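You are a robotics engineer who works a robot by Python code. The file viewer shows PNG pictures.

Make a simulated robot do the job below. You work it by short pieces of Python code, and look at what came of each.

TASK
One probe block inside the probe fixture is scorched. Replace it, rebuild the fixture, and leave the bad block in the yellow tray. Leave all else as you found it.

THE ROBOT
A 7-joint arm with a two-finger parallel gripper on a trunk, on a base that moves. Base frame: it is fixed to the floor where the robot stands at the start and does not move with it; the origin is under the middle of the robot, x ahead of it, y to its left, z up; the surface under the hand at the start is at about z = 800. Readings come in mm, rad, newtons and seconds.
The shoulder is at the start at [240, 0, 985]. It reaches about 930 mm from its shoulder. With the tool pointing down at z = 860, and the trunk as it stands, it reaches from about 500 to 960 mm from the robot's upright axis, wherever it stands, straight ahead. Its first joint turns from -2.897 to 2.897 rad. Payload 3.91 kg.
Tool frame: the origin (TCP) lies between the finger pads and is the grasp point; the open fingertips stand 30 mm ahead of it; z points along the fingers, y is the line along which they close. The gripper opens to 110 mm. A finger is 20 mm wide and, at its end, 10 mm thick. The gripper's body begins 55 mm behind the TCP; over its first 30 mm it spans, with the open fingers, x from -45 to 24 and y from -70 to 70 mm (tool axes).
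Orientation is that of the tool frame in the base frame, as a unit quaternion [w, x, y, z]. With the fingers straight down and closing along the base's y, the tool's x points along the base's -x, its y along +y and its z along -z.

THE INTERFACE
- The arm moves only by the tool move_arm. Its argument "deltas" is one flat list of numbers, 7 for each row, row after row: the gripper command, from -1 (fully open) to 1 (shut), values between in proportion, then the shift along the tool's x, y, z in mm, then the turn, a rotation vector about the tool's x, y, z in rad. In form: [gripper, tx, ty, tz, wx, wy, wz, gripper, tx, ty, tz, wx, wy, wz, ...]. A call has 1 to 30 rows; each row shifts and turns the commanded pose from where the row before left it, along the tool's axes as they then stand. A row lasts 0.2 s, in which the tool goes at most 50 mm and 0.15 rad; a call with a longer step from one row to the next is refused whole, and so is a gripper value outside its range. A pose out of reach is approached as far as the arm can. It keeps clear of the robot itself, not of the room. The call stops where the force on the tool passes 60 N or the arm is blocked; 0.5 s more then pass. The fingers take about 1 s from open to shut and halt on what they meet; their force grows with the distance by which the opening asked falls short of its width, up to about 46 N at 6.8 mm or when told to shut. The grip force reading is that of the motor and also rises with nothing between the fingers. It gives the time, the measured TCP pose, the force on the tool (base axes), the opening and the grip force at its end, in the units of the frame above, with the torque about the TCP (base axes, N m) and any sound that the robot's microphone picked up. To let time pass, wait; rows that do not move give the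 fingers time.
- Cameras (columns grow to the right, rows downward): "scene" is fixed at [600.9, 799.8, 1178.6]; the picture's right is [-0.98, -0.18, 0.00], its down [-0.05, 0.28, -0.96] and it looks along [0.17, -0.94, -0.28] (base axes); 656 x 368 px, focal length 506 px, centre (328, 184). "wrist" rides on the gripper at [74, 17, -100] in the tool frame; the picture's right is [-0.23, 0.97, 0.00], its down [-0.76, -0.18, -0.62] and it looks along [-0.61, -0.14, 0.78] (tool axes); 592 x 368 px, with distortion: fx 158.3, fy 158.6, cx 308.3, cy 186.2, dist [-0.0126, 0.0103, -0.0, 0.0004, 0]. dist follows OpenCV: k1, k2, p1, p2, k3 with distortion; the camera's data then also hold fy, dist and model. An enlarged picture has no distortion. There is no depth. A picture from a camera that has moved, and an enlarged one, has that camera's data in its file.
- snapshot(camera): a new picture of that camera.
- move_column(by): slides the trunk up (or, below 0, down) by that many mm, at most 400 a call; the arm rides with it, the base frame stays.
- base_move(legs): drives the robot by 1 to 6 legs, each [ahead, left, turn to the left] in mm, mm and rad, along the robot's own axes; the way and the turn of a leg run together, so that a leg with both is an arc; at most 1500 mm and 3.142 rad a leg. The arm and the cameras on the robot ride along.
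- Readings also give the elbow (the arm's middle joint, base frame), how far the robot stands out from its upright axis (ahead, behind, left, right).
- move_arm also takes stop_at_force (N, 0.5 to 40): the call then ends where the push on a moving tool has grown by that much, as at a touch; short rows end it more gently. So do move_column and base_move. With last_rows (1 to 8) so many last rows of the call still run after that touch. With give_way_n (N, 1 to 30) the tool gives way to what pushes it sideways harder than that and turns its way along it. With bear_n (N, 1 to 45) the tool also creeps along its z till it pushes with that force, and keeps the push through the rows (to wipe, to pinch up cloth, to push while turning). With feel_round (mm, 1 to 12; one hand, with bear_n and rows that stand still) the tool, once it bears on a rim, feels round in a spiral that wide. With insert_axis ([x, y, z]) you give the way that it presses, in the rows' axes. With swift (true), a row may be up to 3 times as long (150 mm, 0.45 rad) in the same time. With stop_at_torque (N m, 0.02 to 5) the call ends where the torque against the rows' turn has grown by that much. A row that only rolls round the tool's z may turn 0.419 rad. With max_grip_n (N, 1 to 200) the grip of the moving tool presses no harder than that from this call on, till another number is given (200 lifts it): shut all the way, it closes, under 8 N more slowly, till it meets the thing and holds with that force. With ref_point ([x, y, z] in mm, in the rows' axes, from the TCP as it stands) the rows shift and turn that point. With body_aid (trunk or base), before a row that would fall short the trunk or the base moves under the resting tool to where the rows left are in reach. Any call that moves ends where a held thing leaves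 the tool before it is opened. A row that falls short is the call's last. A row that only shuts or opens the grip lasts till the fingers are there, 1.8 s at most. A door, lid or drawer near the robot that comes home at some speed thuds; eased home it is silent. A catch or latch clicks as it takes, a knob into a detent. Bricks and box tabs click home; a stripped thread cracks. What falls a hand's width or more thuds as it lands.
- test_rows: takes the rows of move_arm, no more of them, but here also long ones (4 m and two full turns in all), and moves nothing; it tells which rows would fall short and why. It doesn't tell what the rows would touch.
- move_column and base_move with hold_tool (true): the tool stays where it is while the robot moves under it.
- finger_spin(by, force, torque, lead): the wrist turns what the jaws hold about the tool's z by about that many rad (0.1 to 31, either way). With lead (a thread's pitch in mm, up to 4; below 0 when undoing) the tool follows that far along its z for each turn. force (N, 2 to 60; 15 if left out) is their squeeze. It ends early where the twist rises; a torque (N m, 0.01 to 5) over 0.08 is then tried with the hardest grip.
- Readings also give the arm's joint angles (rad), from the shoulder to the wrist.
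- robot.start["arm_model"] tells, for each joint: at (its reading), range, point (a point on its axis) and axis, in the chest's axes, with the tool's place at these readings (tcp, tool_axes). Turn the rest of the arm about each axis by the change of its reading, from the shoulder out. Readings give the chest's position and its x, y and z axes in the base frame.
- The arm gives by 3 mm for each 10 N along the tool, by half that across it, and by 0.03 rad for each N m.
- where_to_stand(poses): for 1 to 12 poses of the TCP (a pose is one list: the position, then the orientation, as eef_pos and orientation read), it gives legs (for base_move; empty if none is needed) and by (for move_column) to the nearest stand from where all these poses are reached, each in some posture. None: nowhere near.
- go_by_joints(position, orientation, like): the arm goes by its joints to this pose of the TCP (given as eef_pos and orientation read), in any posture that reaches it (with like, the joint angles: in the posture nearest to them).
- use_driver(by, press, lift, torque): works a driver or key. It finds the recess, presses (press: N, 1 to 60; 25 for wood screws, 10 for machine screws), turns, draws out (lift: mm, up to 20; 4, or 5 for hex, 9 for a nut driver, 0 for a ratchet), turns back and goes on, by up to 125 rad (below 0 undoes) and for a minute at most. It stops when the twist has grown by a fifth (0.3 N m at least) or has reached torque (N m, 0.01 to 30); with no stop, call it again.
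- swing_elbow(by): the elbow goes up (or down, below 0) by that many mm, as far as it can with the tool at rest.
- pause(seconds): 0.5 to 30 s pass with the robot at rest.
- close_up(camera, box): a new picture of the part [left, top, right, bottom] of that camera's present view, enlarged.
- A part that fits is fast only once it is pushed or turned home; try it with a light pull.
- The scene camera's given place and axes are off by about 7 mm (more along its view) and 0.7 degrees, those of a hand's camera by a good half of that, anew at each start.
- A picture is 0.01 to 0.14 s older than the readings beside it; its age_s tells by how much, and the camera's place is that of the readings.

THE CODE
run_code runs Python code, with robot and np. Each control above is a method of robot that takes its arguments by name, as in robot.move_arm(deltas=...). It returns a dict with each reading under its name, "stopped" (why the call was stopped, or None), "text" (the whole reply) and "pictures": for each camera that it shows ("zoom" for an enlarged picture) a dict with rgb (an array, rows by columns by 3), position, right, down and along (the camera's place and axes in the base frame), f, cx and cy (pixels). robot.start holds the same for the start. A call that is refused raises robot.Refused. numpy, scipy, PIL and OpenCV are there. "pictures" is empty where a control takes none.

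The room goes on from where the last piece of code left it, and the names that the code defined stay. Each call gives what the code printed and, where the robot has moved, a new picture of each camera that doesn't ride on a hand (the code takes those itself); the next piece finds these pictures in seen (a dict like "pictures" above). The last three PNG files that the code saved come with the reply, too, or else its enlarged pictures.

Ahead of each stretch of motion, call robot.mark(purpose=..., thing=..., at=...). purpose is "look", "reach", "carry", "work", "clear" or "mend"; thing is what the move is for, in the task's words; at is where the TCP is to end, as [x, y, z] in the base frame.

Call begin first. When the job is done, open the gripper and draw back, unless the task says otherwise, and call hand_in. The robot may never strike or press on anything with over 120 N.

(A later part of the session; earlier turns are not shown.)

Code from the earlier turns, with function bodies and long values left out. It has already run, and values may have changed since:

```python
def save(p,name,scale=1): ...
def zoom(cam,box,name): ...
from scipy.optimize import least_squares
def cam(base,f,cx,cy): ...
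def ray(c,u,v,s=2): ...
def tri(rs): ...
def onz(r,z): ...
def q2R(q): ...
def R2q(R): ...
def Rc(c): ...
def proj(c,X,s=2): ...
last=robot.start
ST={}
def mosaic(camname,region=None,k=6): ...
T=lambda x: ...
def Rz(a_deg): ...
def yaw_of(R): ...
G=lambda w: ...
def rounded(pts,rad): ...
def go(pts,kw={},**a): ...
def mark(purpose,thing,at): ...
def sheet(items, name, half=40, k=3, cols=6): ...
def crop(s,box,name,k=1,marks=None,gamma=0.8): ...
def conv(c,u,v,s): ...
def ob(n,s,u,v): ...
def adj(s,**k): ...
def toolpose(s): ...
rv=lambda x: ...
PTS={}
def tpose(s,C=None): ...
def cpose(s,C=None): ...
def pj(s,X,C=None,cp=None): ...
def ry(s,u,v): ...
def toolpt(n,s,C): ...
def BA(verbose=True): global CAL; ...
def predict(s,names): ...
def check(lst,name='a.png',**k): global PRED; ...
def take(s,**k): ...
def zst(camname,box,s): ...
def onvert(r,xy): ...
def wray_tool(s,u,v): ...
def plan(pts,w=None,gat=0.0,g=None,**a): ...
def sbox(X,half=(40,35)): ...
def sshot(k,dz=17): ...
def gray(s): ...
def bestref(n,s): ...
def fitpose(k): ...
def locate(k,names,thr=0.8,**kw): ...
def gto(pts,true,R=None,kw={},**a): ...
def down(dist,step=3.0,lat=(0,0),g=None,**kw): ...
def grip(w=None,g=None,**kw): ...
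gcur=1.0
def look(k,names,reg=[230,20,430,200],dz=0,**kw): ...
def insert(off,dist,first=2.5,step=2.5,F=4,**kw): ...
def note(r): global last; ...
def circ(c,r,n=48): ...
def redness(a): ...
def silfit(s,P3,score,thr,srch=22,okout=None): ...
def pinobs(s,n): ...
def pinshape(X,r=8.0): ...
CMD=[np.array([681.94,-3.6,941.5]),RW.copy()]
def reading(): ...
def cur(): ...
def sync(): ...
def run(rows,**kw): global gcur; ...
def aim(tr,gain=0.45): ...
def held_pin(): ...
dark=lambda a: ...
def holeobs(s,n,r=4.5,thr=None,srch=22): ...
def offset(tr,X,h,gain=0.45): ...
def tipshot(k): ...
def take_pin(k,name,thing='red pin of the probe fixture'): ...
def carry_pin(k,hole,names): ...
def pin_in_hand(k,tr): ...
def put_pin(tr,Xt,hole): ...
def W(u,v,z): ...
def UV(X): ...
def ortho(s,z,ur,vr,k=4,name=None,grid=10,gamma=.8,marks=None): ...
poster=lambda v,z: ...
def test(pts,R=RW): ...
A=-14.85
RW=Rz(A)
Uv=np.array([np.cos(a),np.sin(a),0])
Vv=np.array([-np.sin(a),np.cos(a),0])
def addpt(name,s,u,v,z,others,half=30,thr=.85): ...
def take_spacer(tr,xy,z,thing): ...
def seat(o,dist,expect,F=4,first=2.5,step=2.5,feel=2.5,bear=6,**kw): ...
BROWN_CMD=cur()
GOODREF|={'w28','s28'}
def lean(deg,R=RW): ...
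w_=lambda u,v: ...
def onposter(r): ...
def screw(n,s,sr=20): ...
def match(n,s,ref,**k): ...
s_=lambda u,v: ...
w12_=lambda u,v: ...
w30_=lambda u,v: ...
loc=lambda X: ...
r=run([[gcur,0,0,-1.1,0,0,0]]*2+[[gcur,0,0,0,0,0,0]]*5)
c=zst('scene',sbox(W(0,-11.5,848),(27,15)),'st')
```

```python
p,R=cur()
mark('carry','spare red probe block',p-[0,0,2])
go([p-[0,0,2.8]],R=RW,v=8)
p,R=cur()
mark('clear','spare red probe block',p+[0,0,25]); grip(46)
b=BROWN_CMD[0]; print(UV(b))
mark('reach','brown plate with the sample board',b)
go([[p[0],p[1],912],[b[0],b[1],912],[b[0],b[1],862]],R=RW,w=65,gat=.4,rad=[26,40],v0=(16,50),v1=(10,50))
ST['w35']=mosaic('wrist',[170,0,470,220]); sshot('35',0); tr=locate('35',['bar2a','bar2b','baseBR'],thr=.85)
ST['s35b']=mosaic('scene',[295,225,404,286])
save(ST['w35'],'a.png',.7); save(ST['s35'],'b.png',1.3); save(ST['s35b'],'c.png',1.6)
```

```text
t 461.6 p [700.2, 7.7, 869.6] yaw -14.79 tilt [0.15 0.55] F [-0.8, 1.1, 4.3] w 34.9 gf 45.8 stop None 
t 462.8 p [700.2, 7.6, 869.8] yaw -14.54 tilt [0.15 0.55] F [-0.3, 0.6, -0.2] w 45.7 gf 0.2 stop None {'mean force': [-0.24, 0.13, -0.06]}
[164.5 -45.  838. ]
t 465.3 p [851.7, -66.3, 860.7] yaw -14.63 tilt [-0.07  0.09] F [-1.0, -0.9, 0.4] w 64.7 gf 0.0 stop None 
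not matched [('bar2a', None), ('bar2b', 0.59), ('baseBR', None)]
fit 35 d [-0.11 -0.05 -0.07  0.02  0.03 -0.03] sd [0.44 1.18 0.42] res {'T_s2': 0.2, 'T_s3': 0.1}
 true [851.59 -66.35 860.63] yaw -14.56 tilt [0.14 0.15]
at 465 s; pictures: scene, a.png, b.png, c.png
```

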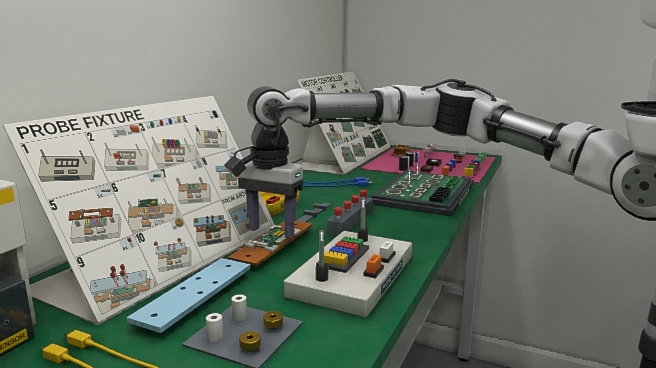

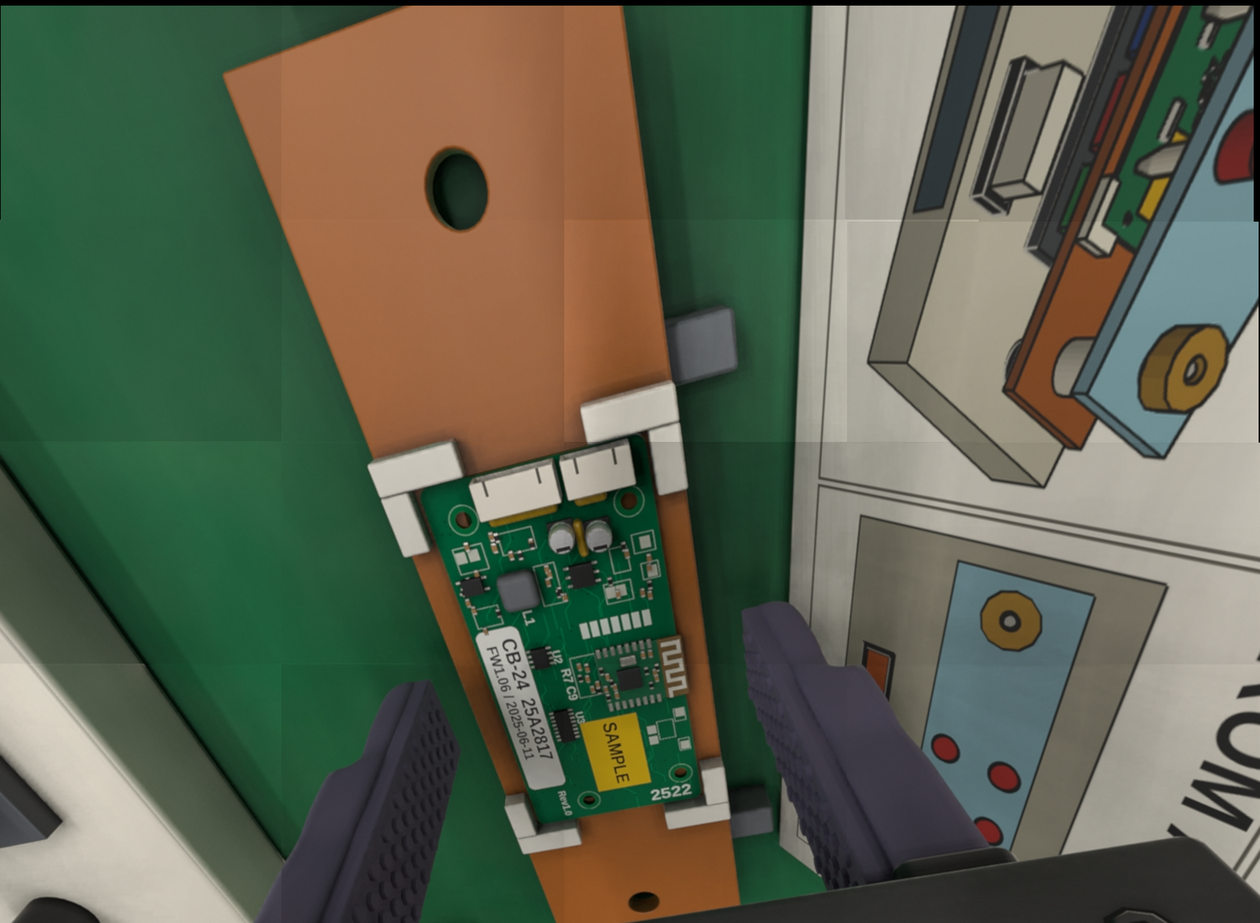

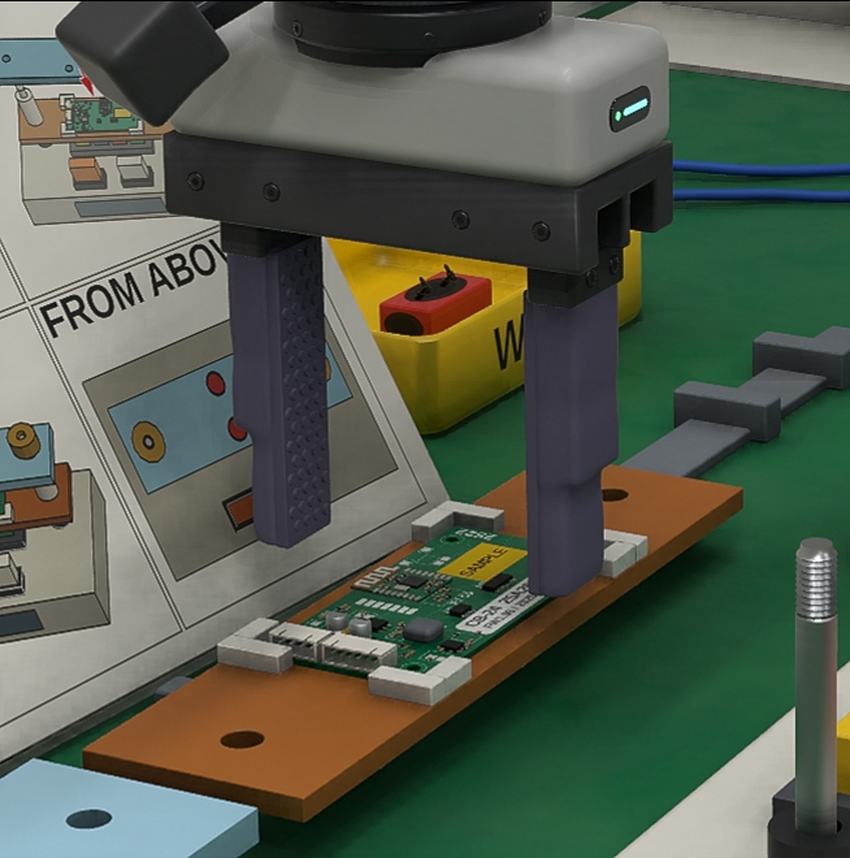

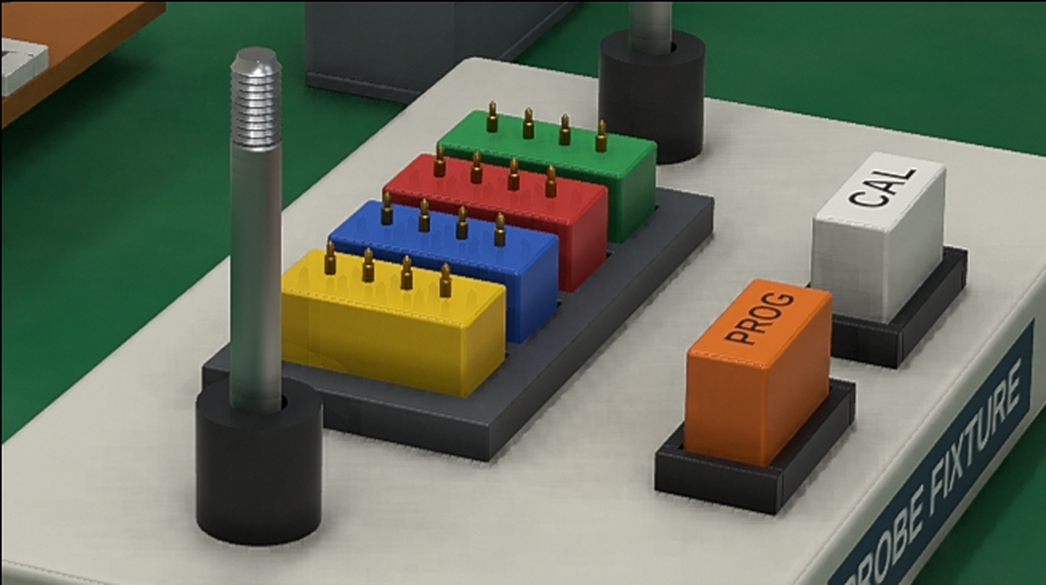

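```python
hl=onz(ry('w35',456.6/.7,190.5/.7),818.1); hr=onz(ry('w35',644/.7,902/.7),818.1); hls=onz(ry('s35',242/1.3,739.5/1.3),818.1)
print(UV(hl),UV(hr),UV(hls),UV(tr[0])); d=hl-hr; yaw=np.degrees(np.arctan2(-d[0],d[1])); print(yaw,np.linalg.norm(d))
cen=hl-85*d/np.linalg.norm(d); c=aim(tr); print(UV(cen+c))
assert 161<UV(cen+c)[0]<166
go([np.r_[(cen+c)[:2],850],np.r_[(cen+c)[:2],838.4]],R=RW,v=25,rad=3,kw=dict(stop_at_force=5))
assert not last['stopped']
r=grip(g=1,max_grip_n=45); assert 55<r['width']<60
p,R=cur()
mark('carry','brown plate with the sample board',W(0,0,876))
go([[p[0],p[1],960],W(0,0,960),W(0,0,939.5)],R=RW,rad=[65,18],v=140,acc=250,v0=(10,40),v1=(10,35))
ST['w36']=mosaic('wrist',[170,0,470,220]); sshot('36',0); tr=locate('36',['prog','bar2a','bar2b','bar3a','bar3b','baseFL'],thr=.8)
crop('w36',[180,0,1100,420],'a.png',1.5); save(ST['s36'],'b.png',1.6); save(ST['w36'],'c.png',.6)
```

```text
[162.86  39.98 818.1 ] [ 162.96 -128.54  818.1 ] [162.86  40.39 818.1 ] [165.3  -43.9  860.63]
-14.81534866249502 168.5159314875818
 e [ 1.06  0.86 -1.37]
[162.55 -45.52 818.72]
t 466.9 p [850.4, -66.7, 836.0] yaw -14.63 tilt [-0.07  0.09] F [0.2, 0.5, -0.6] w 64.7 gf 0.1 stop None 
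t 468.1 p [850.5, -66.7, 836.1] yaw -14.63 tilt [-0.07  0.09] F [-0.9, 0.2, 0.1] w 57.0 gf 46.3 stop None {'mean force': [-0.05, 0.14, 0.21]}
t 471.4 p [703.6, 17.6, 938.3] yaw -14.63 tilt [-0.07  0.09] F [0.3, -0.6, -0.3] w 57.0 gf 45.8 stop None 
fit 36 d [ 0.13  0.96  0.2  -2.01 -1.62 -0.89] sd [0.13 0.21 0.14] res {'T_s2': 1.0, 'T_s3': 0.7, 'prog': 0.5, 'bar2a': 1.2, 'bar2b': 0.5, 'bar3a': 1.6, 'bar3b': 0.9, 'baseFL': 0.6}
 true [703.73  18.56 938.5 ] yaw -14.67 tilt [0.2  0.06]
at 471 s; pictures: scene, a.png, b.png, c.png
```

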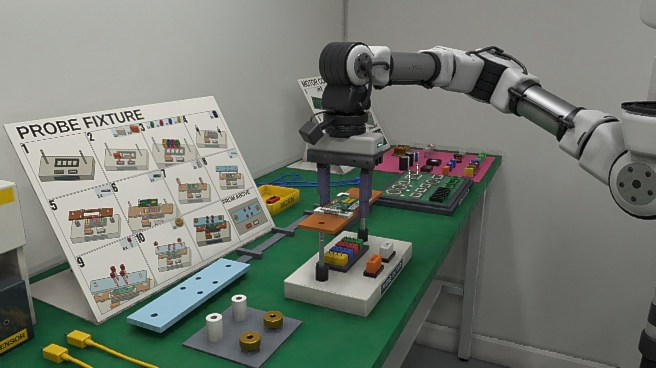

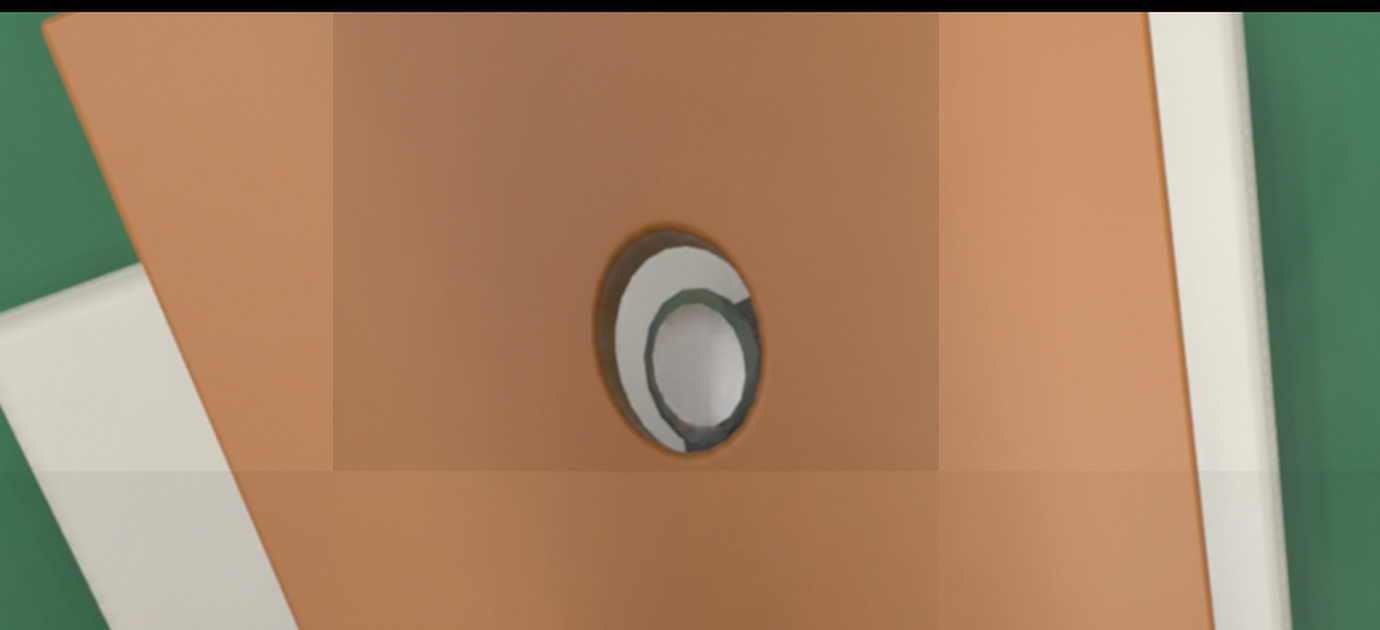

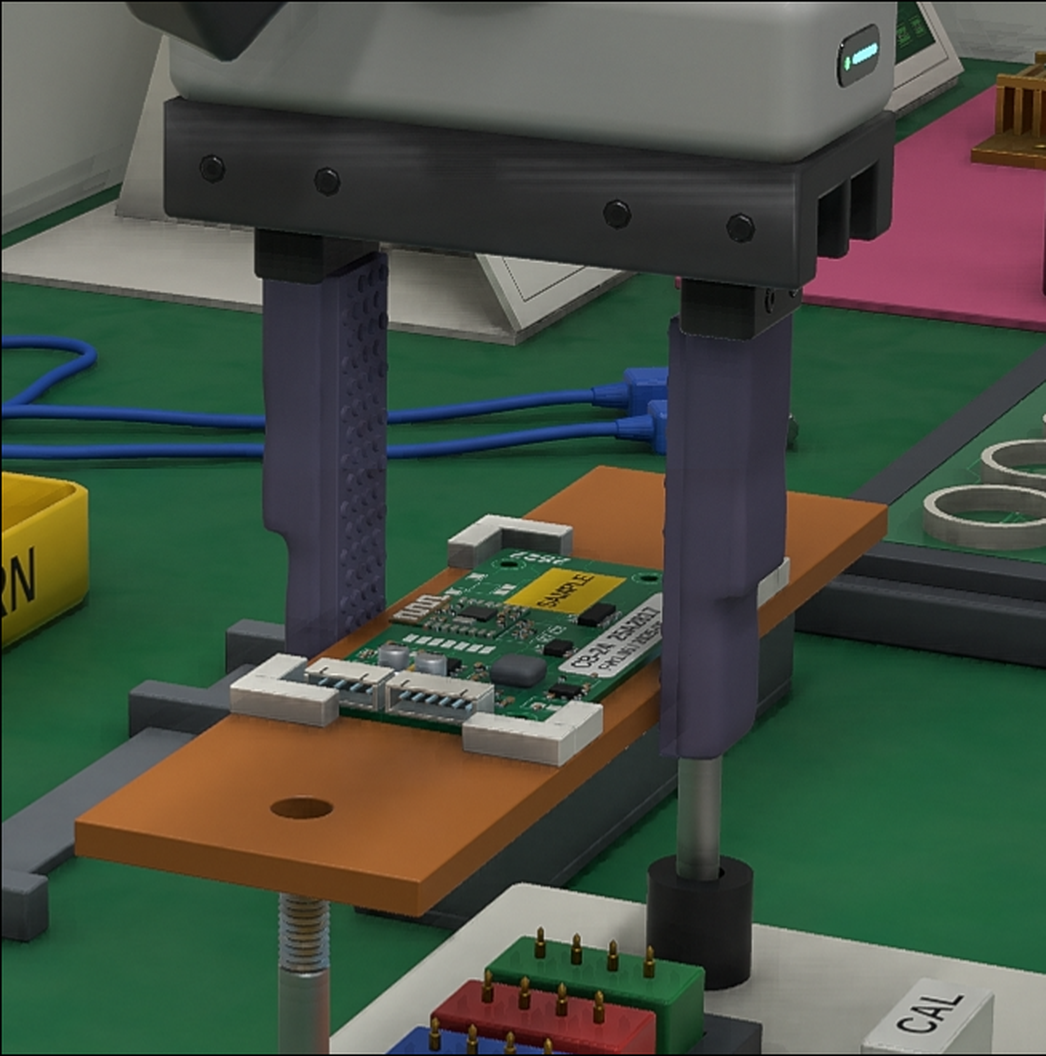

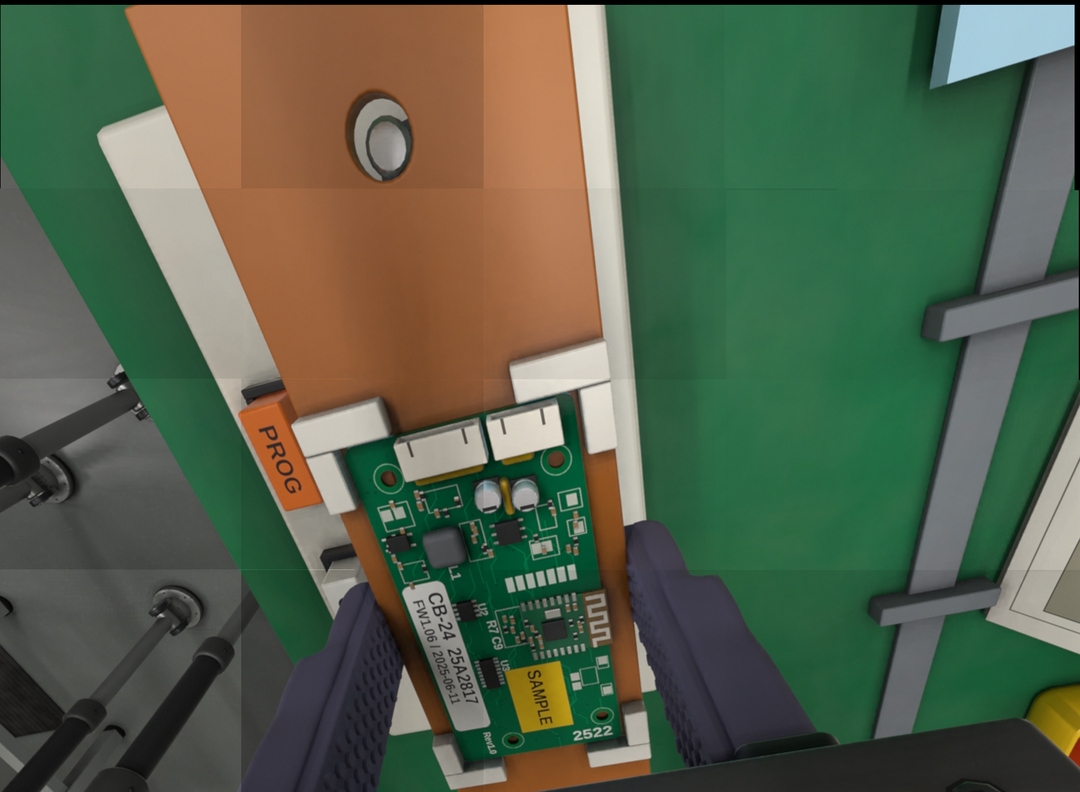

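```python
def platefit(obs,z0):
    B=np.array([Uv,Vv,[0,0,1]]).T
    f=lambda x,m: W(x[0],x[1],x[2])+B@rv(x[3:]/1000)@np.array(m,float)
    so=least_squares(lambda x:np.concatenate([pj(s,f(x,m))-np.array(uv) for s,m,uv in obs]+[x[3:]/20]),[0,0,z0,0,0,0])
    print(' res',np.linalg.norm(so.fun[:-3].reshape(-1,2),axis=1),'x',so.x)
    L,R_=f(so.x,(0,85,0)),f(so.x,(0,-85,0)); print(' holes',UV(L),UV(R_)); return so.x,L,R_
ob('postL','w36',646,244.7); tr=fitpose('36')
x,L,R_=platefit([('w36',(0,85,0),(633,230.5)),('w36',(-29,105,0),(180+41/1.5,21/1.5)),('s36',(0,85,0),(301.5/1.6,808/1.6)),('s36',(29,105,0),(75/1.6,824/1.6)),('s36',(-29,105,0),(419/1.6,882/1.6)),('s36',(-29,-105,0),(887/1.6,504/1.6)),('s36',(29,-105,0),(600/1.6,465/1.6))],920)
print(UV(PTS['postL']),UV(PTS['postR']),UV(onz(ry('w36',646,244.7),908.2)),UV(tr[0]),UV(CMD[0]))
```

```text
fit 36 d [ 0.19  1.02  0.21 -2.42 -1.29 -1.  ] sd [0.09 0.1  0.14] res {'T_s2': 1.1, 'T_s3': 0.7, 'prog': 0.7, 'bar2a': 1.2, 'bar2b': 0.5, 'bar3a': 1.5, 'bar3b': 0.9, 'baseFL': 0.7, 'postL': 0.6}
 true [703.79  18.62 938.51] yaw -14.68 tilt [0.18 0.04]
 res [1.29 1.52 1.1  2.22 0.99 1.62 0.85] x [  0.71  -0.05 919.8   -2.63   1.33   0.21]
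 holes [  0.69  84.95 919.58] [  0.72 -85.05 920.03]
[  0.06  85.08 908.22] [ -0.03 -85.09 908.22] [  0.01  85.06 908.2 ] [  0.66   0.35 938.51] [ -0.    0.  939.5]
at 471 s; pictures: none, as the robot has not moved
```

```python
def lower_plate(x,ztop,F=7):
    o=offset(tr,W(x[0],x[1],x[2]),W(0,0,0),gain=.55); dist=x[2]-ztop; p,R=cur()
    steps=[2,2]+[2.2]*5; rest=dist+2-sum(steps)-6; n=int(np.ceil(rest/5)); steps+=[rest/n]*n+[2,2,2]
    rows=[[gcur,*(R.T@np.array([o[0]*(i==0),o[1]*(i==0),-s])),0,0,0] for i,s in enumerate(steps)]
    r=run(rows,stop_at_force=F); print(' went',p[2]-r['eef_pos'][2],'of',dist); return r
r=lower_plate(x,855.5)
ST['w37']=mosaic('wrist',[200,0,400,220]); sshot('37',10); tr=locate('37',['prog','baseFL','postL'],thr=.8)
save(ST['w37'],'a.png',.7); save(ST['s37'],'b.png',1.6)
```

```text
e [ 0.73  0.17 -0.99] seen [  -0.67    0.23 -919.8 ] shift [-0.34  0.31]
t 475.7 p [702.7, 17.4, 875.1] yaw -14.63 tilt [0. 0.] F [1.3, -0.1, 4.6] w 57.0 gf 46.1 stop None 
 went 64.39999999999998 of 64.3045883066377
not matched [('baseFL', None), ('postL', None)]
fit 37 d [ 0.47  0.87 -1.02  0.08 -1.16 -0.51] sd [0.16 0.16 0.2 ] res {'T_s2': 0.3, 'T_s3': 0.4, 'prog': 0.4}
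 true [703.17  18.27 874.08] yaw -14.65 tilt [0.22 0.11]
at 476 s; pictures: scene, a.png, b.png
```

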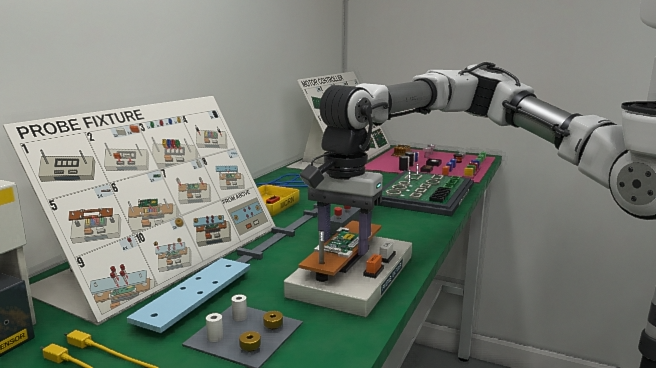

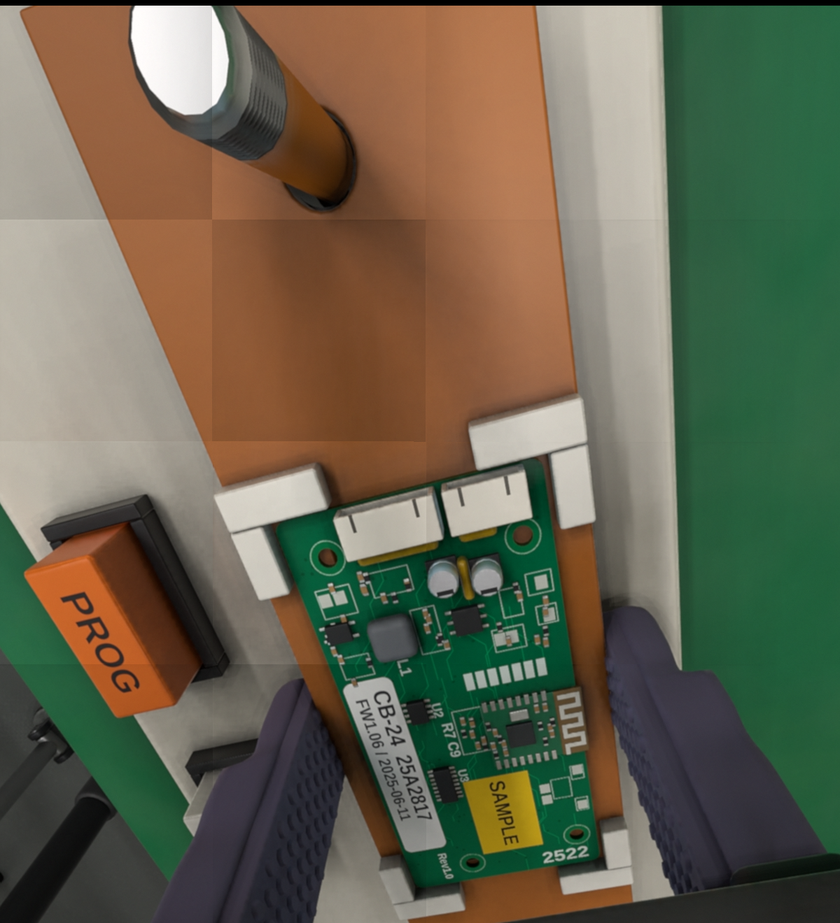

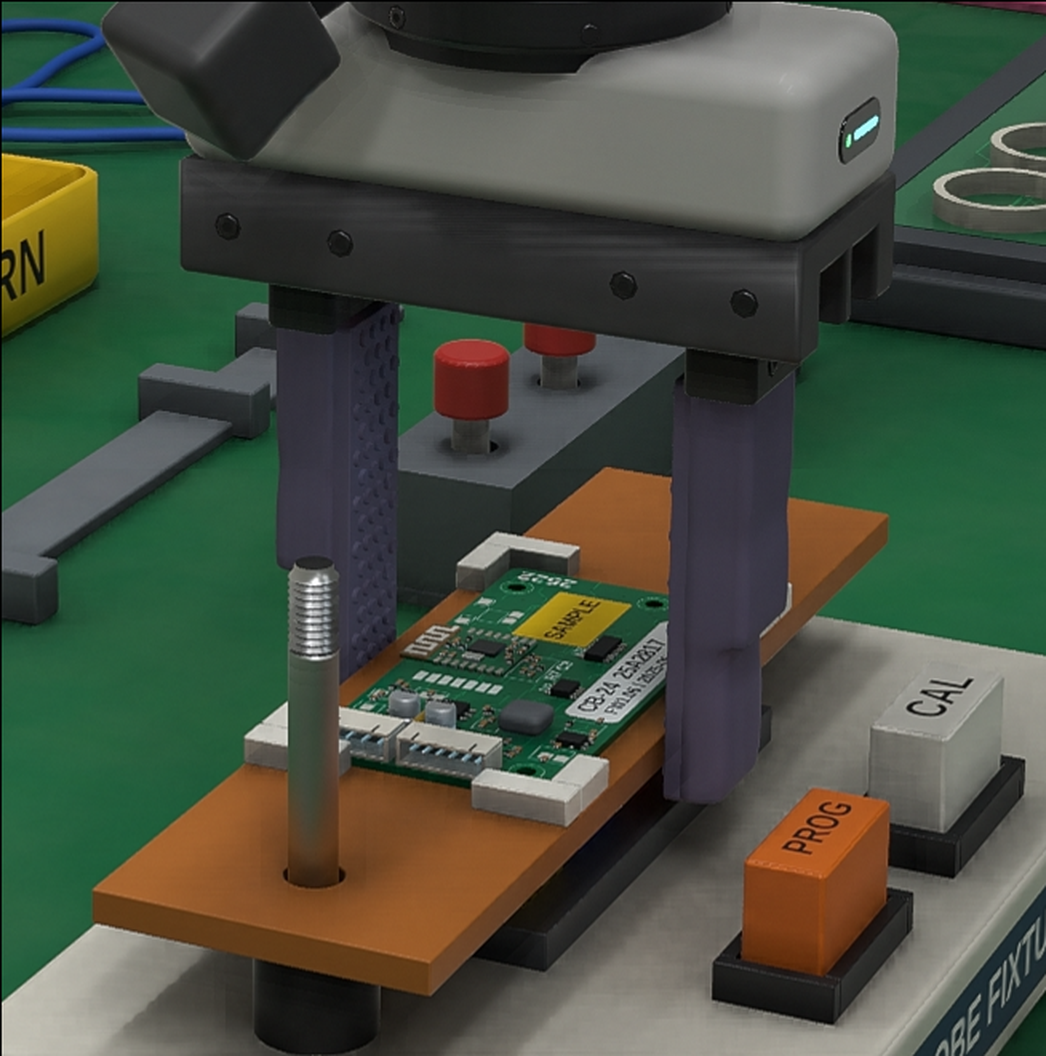

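```python
def goto_peg(k,pegname,thing,w0_,w1_,zhover,ztravel=956):
    p,R=cur(); peg=PTS[pegname]
    mark('reach',thing,[peg[0],peg[1],zhover-22])
    go([[p[0],p[1],ztravel],[peg[0],peg[1],ztravel],[peg[0],peg[1],zhover]],R=RW,w=w1_,gat=.4,rad=[22,70],v0=(14,60),v1=(10,50))
    ST['w'+k]=mosaic('wrist',[150,30,420,220]); sshot(k,0); return locate(k,['pegplBL','pegplFL','pegplFR','pegplBR'],thr=.9)
GOODREF|={'w24','w9'}
p,R=cur(); mark('clear','brown plate with the sample board',p+[0,0,30]); grip(68)
tr=goto_peg('38','pegBR','right white spacer',68,32,869)
save(ST['w38'],'a.png',.7); ST['s38b']=mosaic('scene',[290,205,400,300]); save(ST['s38b'],'b.png',1.5)
```

```text
t 476.9 p [702.7, 17.4, 875.0] yaw -14.63 tilt [-0.07  0.09] F [0.9, 0.1, -0.3] w 67.9 gf 0.1 stop None {'mean force': [-0.02, 0.16, -0.12]}
t 480.0 p [826.2, 188.2, 867.8] yaw -14.63 tilt [0.09 0.07] F [0.9, 0.7, 0.0] w 32.1 gf 0.0 stop None 
not matched [('pegplBL', 0.67), ('pegplBR', 0.62)]
fit 38 d [ 0.48 -1.09 -0.8  -0.22  0.34  0.06] sd [0.14 0.19 0.2 ] res {'T_s2': 0.3, 'T_s3': 0.4, 'pegplFL': 0.7, 'pegplFR': 1.3}
 true [826.68 187.11 867.  ] yaw -14.61 tilt [0.18 0.32]
at 480 s; pictures: scene, a.png, b.png
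```

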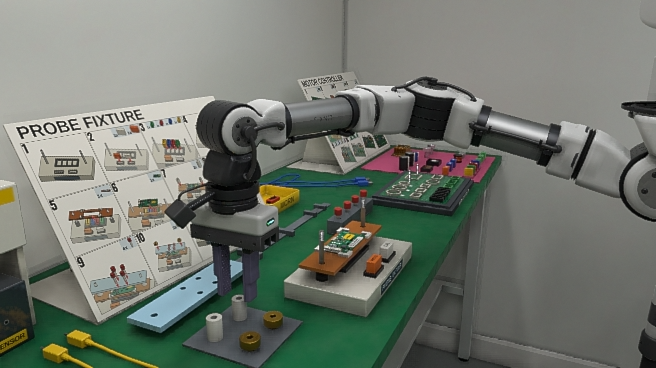

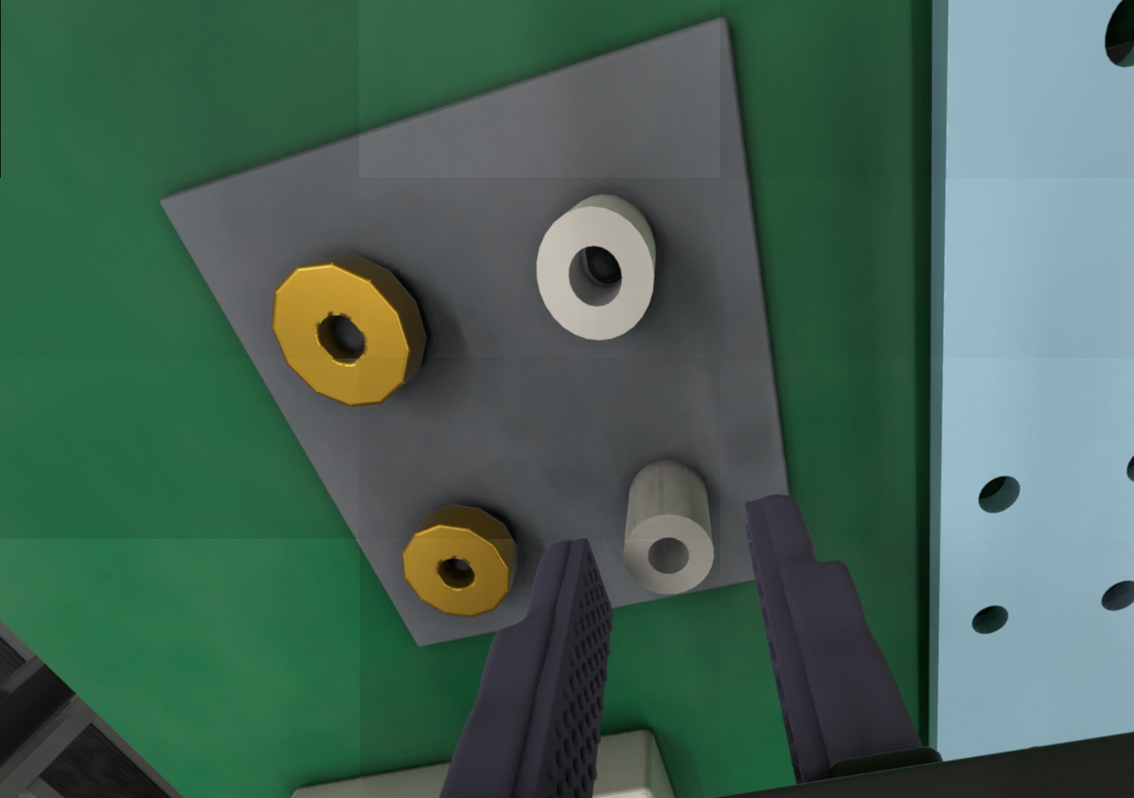

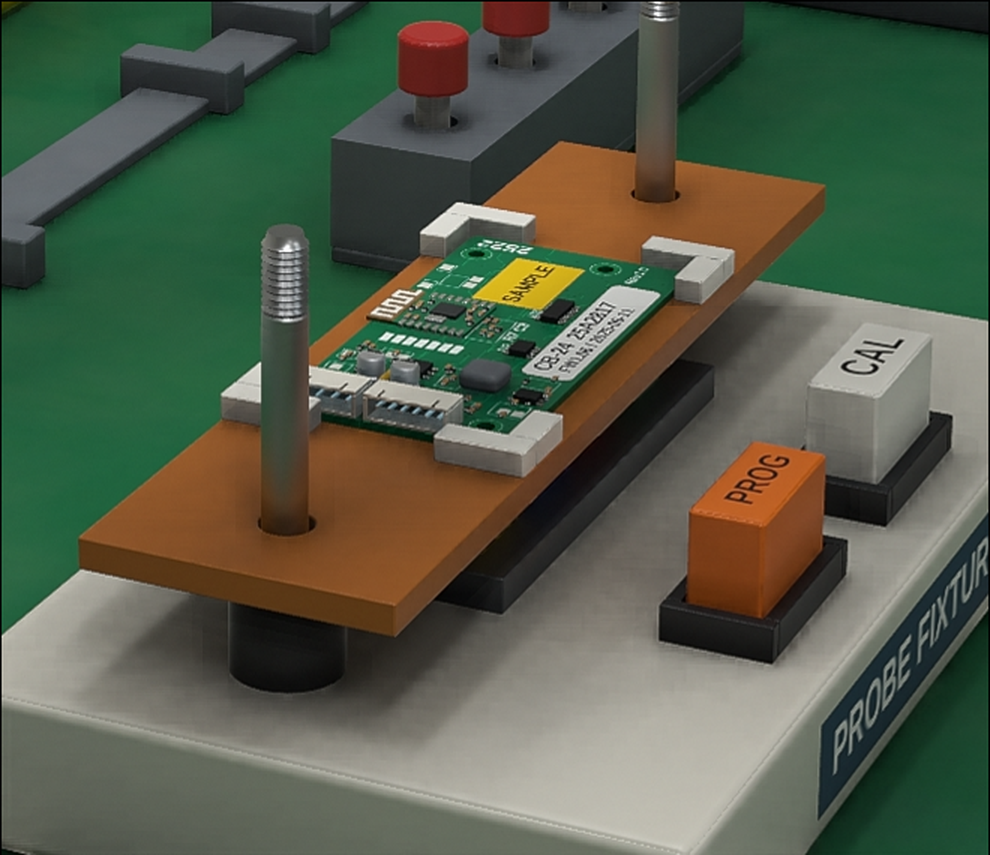

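```python
X=onz(ry('w38',668/.7,556/.7),833.8); print(X,PTS['pegBR'])
take_spacer(tr,X,847,'right white spacer')
def to_post(k,post,thing,zhover,names,zend):
    p,R=cur(); n=PTS[post]
    mark('carry',thing,[n[0],n[1],zend])
    go([[p[0],p[1],zhover+20],[n[0],n[1],zhover+20],[n[0],n[1],zhover]],R=RW,rad=[75,18],v0=(16,50),v1=(10,40))
    ST['w'+k]=mosaic('wrist',[190,30,450,220]); sshot(k,-5); return locate(k,names,thr=.85)
tr=to_post('39','postR','right white spacer',958,['baseBR','baseFR','bar3a','bar3b','holdBL','holdFL','cal','prog'],898)
crop('w39',[500,450,1050,1000],'a.png',1.8); save(ST['s39'],'b.png',1.6)
```

```text
[824.96 187.26 833.8 ] [825.67 187.35 813.65]
 e [ 1.01 -0.25 -2.  ]
t 481.1 p [824.4, 188.3, 845.2] yaw -14.63 tilt [0.09 0.07] F [0.4, 0.3, -0.1] w 32.1 gf 0.0 stop None 
t 482.3 p [824.6, 188.2, 844.9] yaw -14.63 tilt [0.18 0.14] F [0.9, -0.3, -0.7] w 19.2 gf 22.4 stop None {'mean force': [0.06, 0.2, -0.13]}
t 485.7 p [681.4, -64.3, 954.7] yaw -14.54 tilt [-0.07  0.09] F [0.2, 0.1, 0.7] w 19.2 gf 22.1 stop None 
not matched [('prog', None)]
fit 39 d [-0.03  0.36  0.3  -0.81 -0.95 -2.26] sd [0.13 0.23 0.15] res {'T_s2': 0.2, 'T_s3': 0.1, 'baseBR': 0.6, 'baseFR': 0.3, 'bar3a': 0.5, 'bar3b': 0.4, 'holdBL': 0.3, 'holdFL': 0.3, 'cal': 0.5}
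 true [681.37 -63.94 955.  ] yaw -14.68 tilt [0.02 0.2 ]
at 486 s; pictures: scene, a.png, b.png
```

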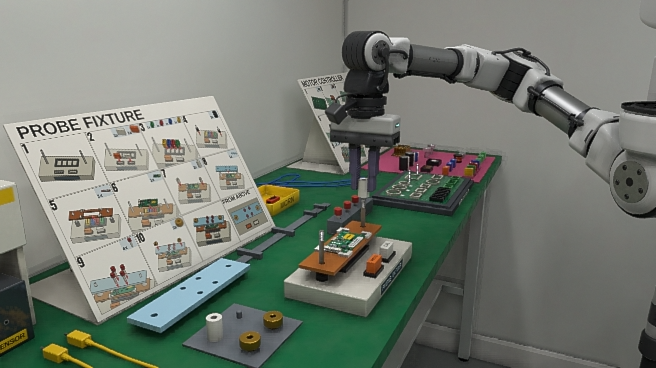

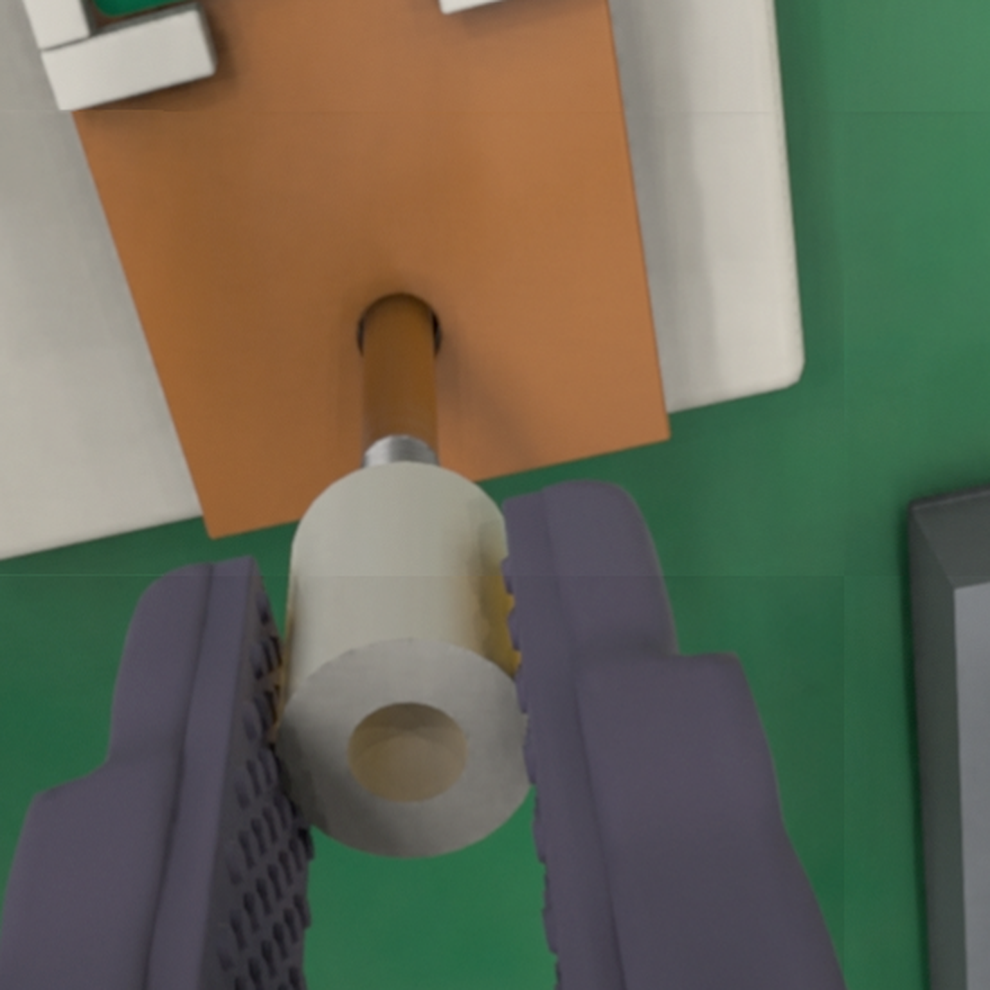

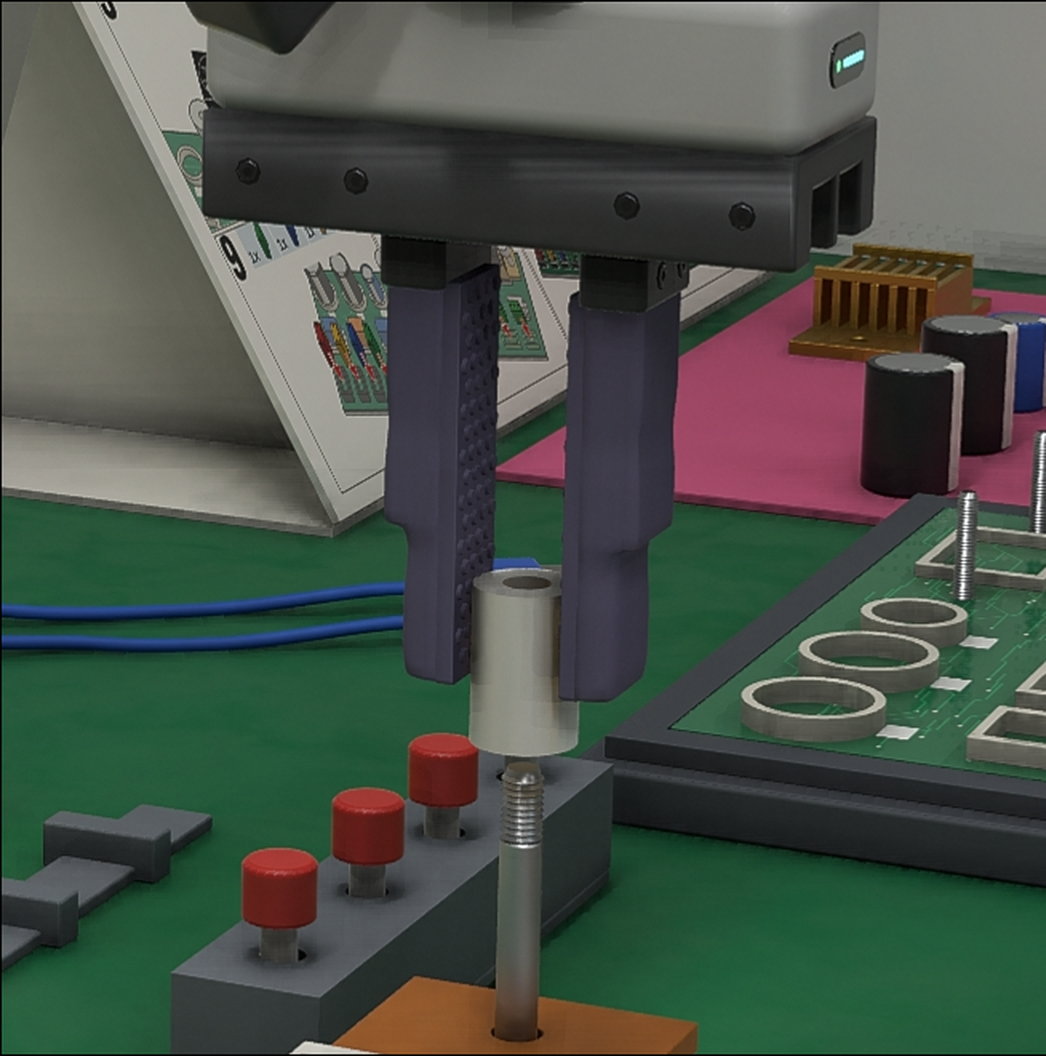

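```python
CMD[0][2]-=1.8; CMD[1]=Rz(A+0.2)
def slide_on(tr,bot,target,zend,F=6,gain=.55,slow=12):
    o=offset(tr,bot,target,gain=gain); assert np.linalg.norm(o)<4; dist=bot[2]-zend; p,R=cur()
    steps=[1.5,1.5]+[slow/5]*5; rest=dist+1.5-sum(steps)-6; n=int(np.ceil(rest/5)); steps+=[rest/n]*n+[2,2,2]
    rows=[[gcur,*(R.T@np.array([o[0]*(i==0),o[1]*(i==0),-s])),0,0,0] for i,s in enumerate(steps)]
    r=run(rows,stop_at_force=F); went=p[2]-r['eef_pos'][2]; print(' went',went,'of',dist); return went>dist-3.5
X,e=tri([ry('w39',500+408/1.8,450+753/1.8),ry('s39',526/1.6,583/1.6)]); print(X,e,tr[1].T@(X-tr[0]))
ok=slide_on(tr,X+tr[1][:,2]*30.2,PTS['postR'],855.5)
c=zst('scene',sbox(W(0,-85,885),(54,31)),'st'); save(c,'a.png')
```

```text
[681.49 -63.97 943.3 ] [0.16, 0.16] [-0.04  0.14 11.7 ]
 e [ 0.14 -0.15 -1.2 ] seen [-0.28  0.07 -4.88] shift [-0.22  0.01]
t 489.6 p [682.7, -63.3, 897.3] yaw -14.79 tilt [-0.07  0.09] F [-0.5, -0.4, 0.4] w 19.2 gf 22.6 stop None 
 went 58.90000000000009 of 57.59914587634421
at 490 s; pictures: scene, a.png
```

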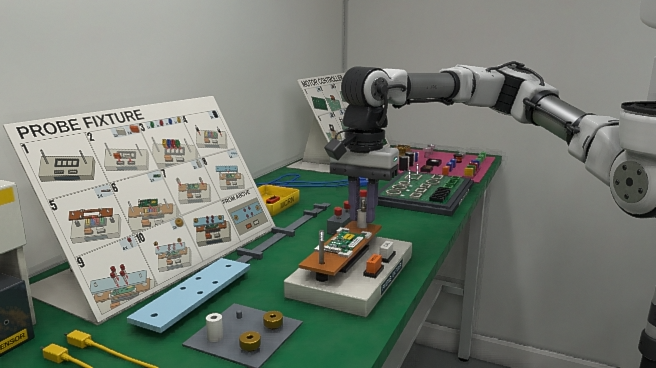

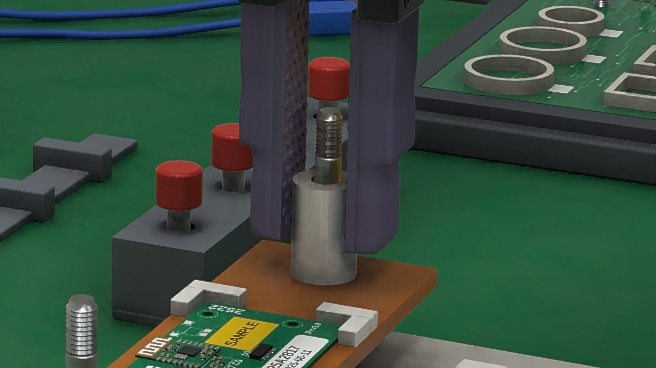

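```python
p,R=cur(); mark('clear','right white spacer',p+[0,0,45]); grip(32)
tr=goto_peg('40','pegBL','left white spacer',32,32,869,962)
sp_=PTS['pegBL'].copy(); sp_[2]=833.8
m=onz(ry('w38',595.5/.7,277/.7),833.8); print(m,sp_)
assert np.linalg.norm((m-tr[0])[:2])<4
take_spacer(tr,m,846.5,'left white spacer')
tr=to_post('41','postL','left white spacer',957,['baseFL','bar2a','bar2b','pegplFR','pegplBR'],898)
crop('w41',[500,450,1050,1000],'a.png',1.8); save(ST['s41'],'b.png',1.6)
```

```text
t 490.3 p [680.7, -63.2, 897.7] yaw -14.79 tilt [0. 0.] F [0.0, -0.4, -0.1] w 32.0 gf 0.0 stop None {'mean force': [0.2, -0.14, 1.24]}
t 493.9 p [841.0, 241.7, 868.7] yaw -14.79 tilt [0. 0.] F [0.7, 0.0, 0.4] w 32.0 gf 0.1 stop None 
not matched [('pegplFR', None), ('pegplBR', None)]
fit 40 d [-0.58 -1.15  0.92 -0.61  0.89 -1.58] sd [0.12 0.18 0.21] res {'T_s2': 0.2, 'T_s3': 0.3, 'pegplBL': 0.8, 'pegplFL': 0.4}
 true [840.42 240.55 869.62] yaw -14.66 tilt [0.1 0.1]
[839.43 240.83 833.8 ] [839.85 240.56 833.8 ]
 e [ 0.58 -0.02  0.62]
t 494.8 p [840.7, 239.6, 846.7] yaw -14.79 tilt [0. 0.] F [0.6, 0.4, -0.3] w 32.0 gf 0.1 stop None 
t 496.1 p [840.2, 239.6, 847.0] yaw -15.02 tilt [-0.07  0.09] F [0.6, -0.8, 0.2] w 19.1 gf 22.8 stop None {'mean force': [-0.55, 0.07, 0.01]}
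t 498.9 p [724.2, 101.2, 957.5] yaw -15.02 tilt [-0.16  0.02] F [-0.7, 0.3, -0.1] w 19.1 gf 22.7 stop None 
not matched [('pegplBR', None)]
fit 41 d [ 0.98 -0.93 -0.52 -0.46 -0.85 -1.25] sd [0.13 0.26 0.15] res {'T_s2': 0.2, 'T_s3': 0.1, 'baseFL': 0.7, 'bar2a': 0.5, 'bar2b': 0.1, 'pegplFR': 0.9}
 true [725.18 100.27 956.98] yaw -15.01 tilt [-0.    0.18]
at 499 s; pictures: scene, a.png, b.png
```

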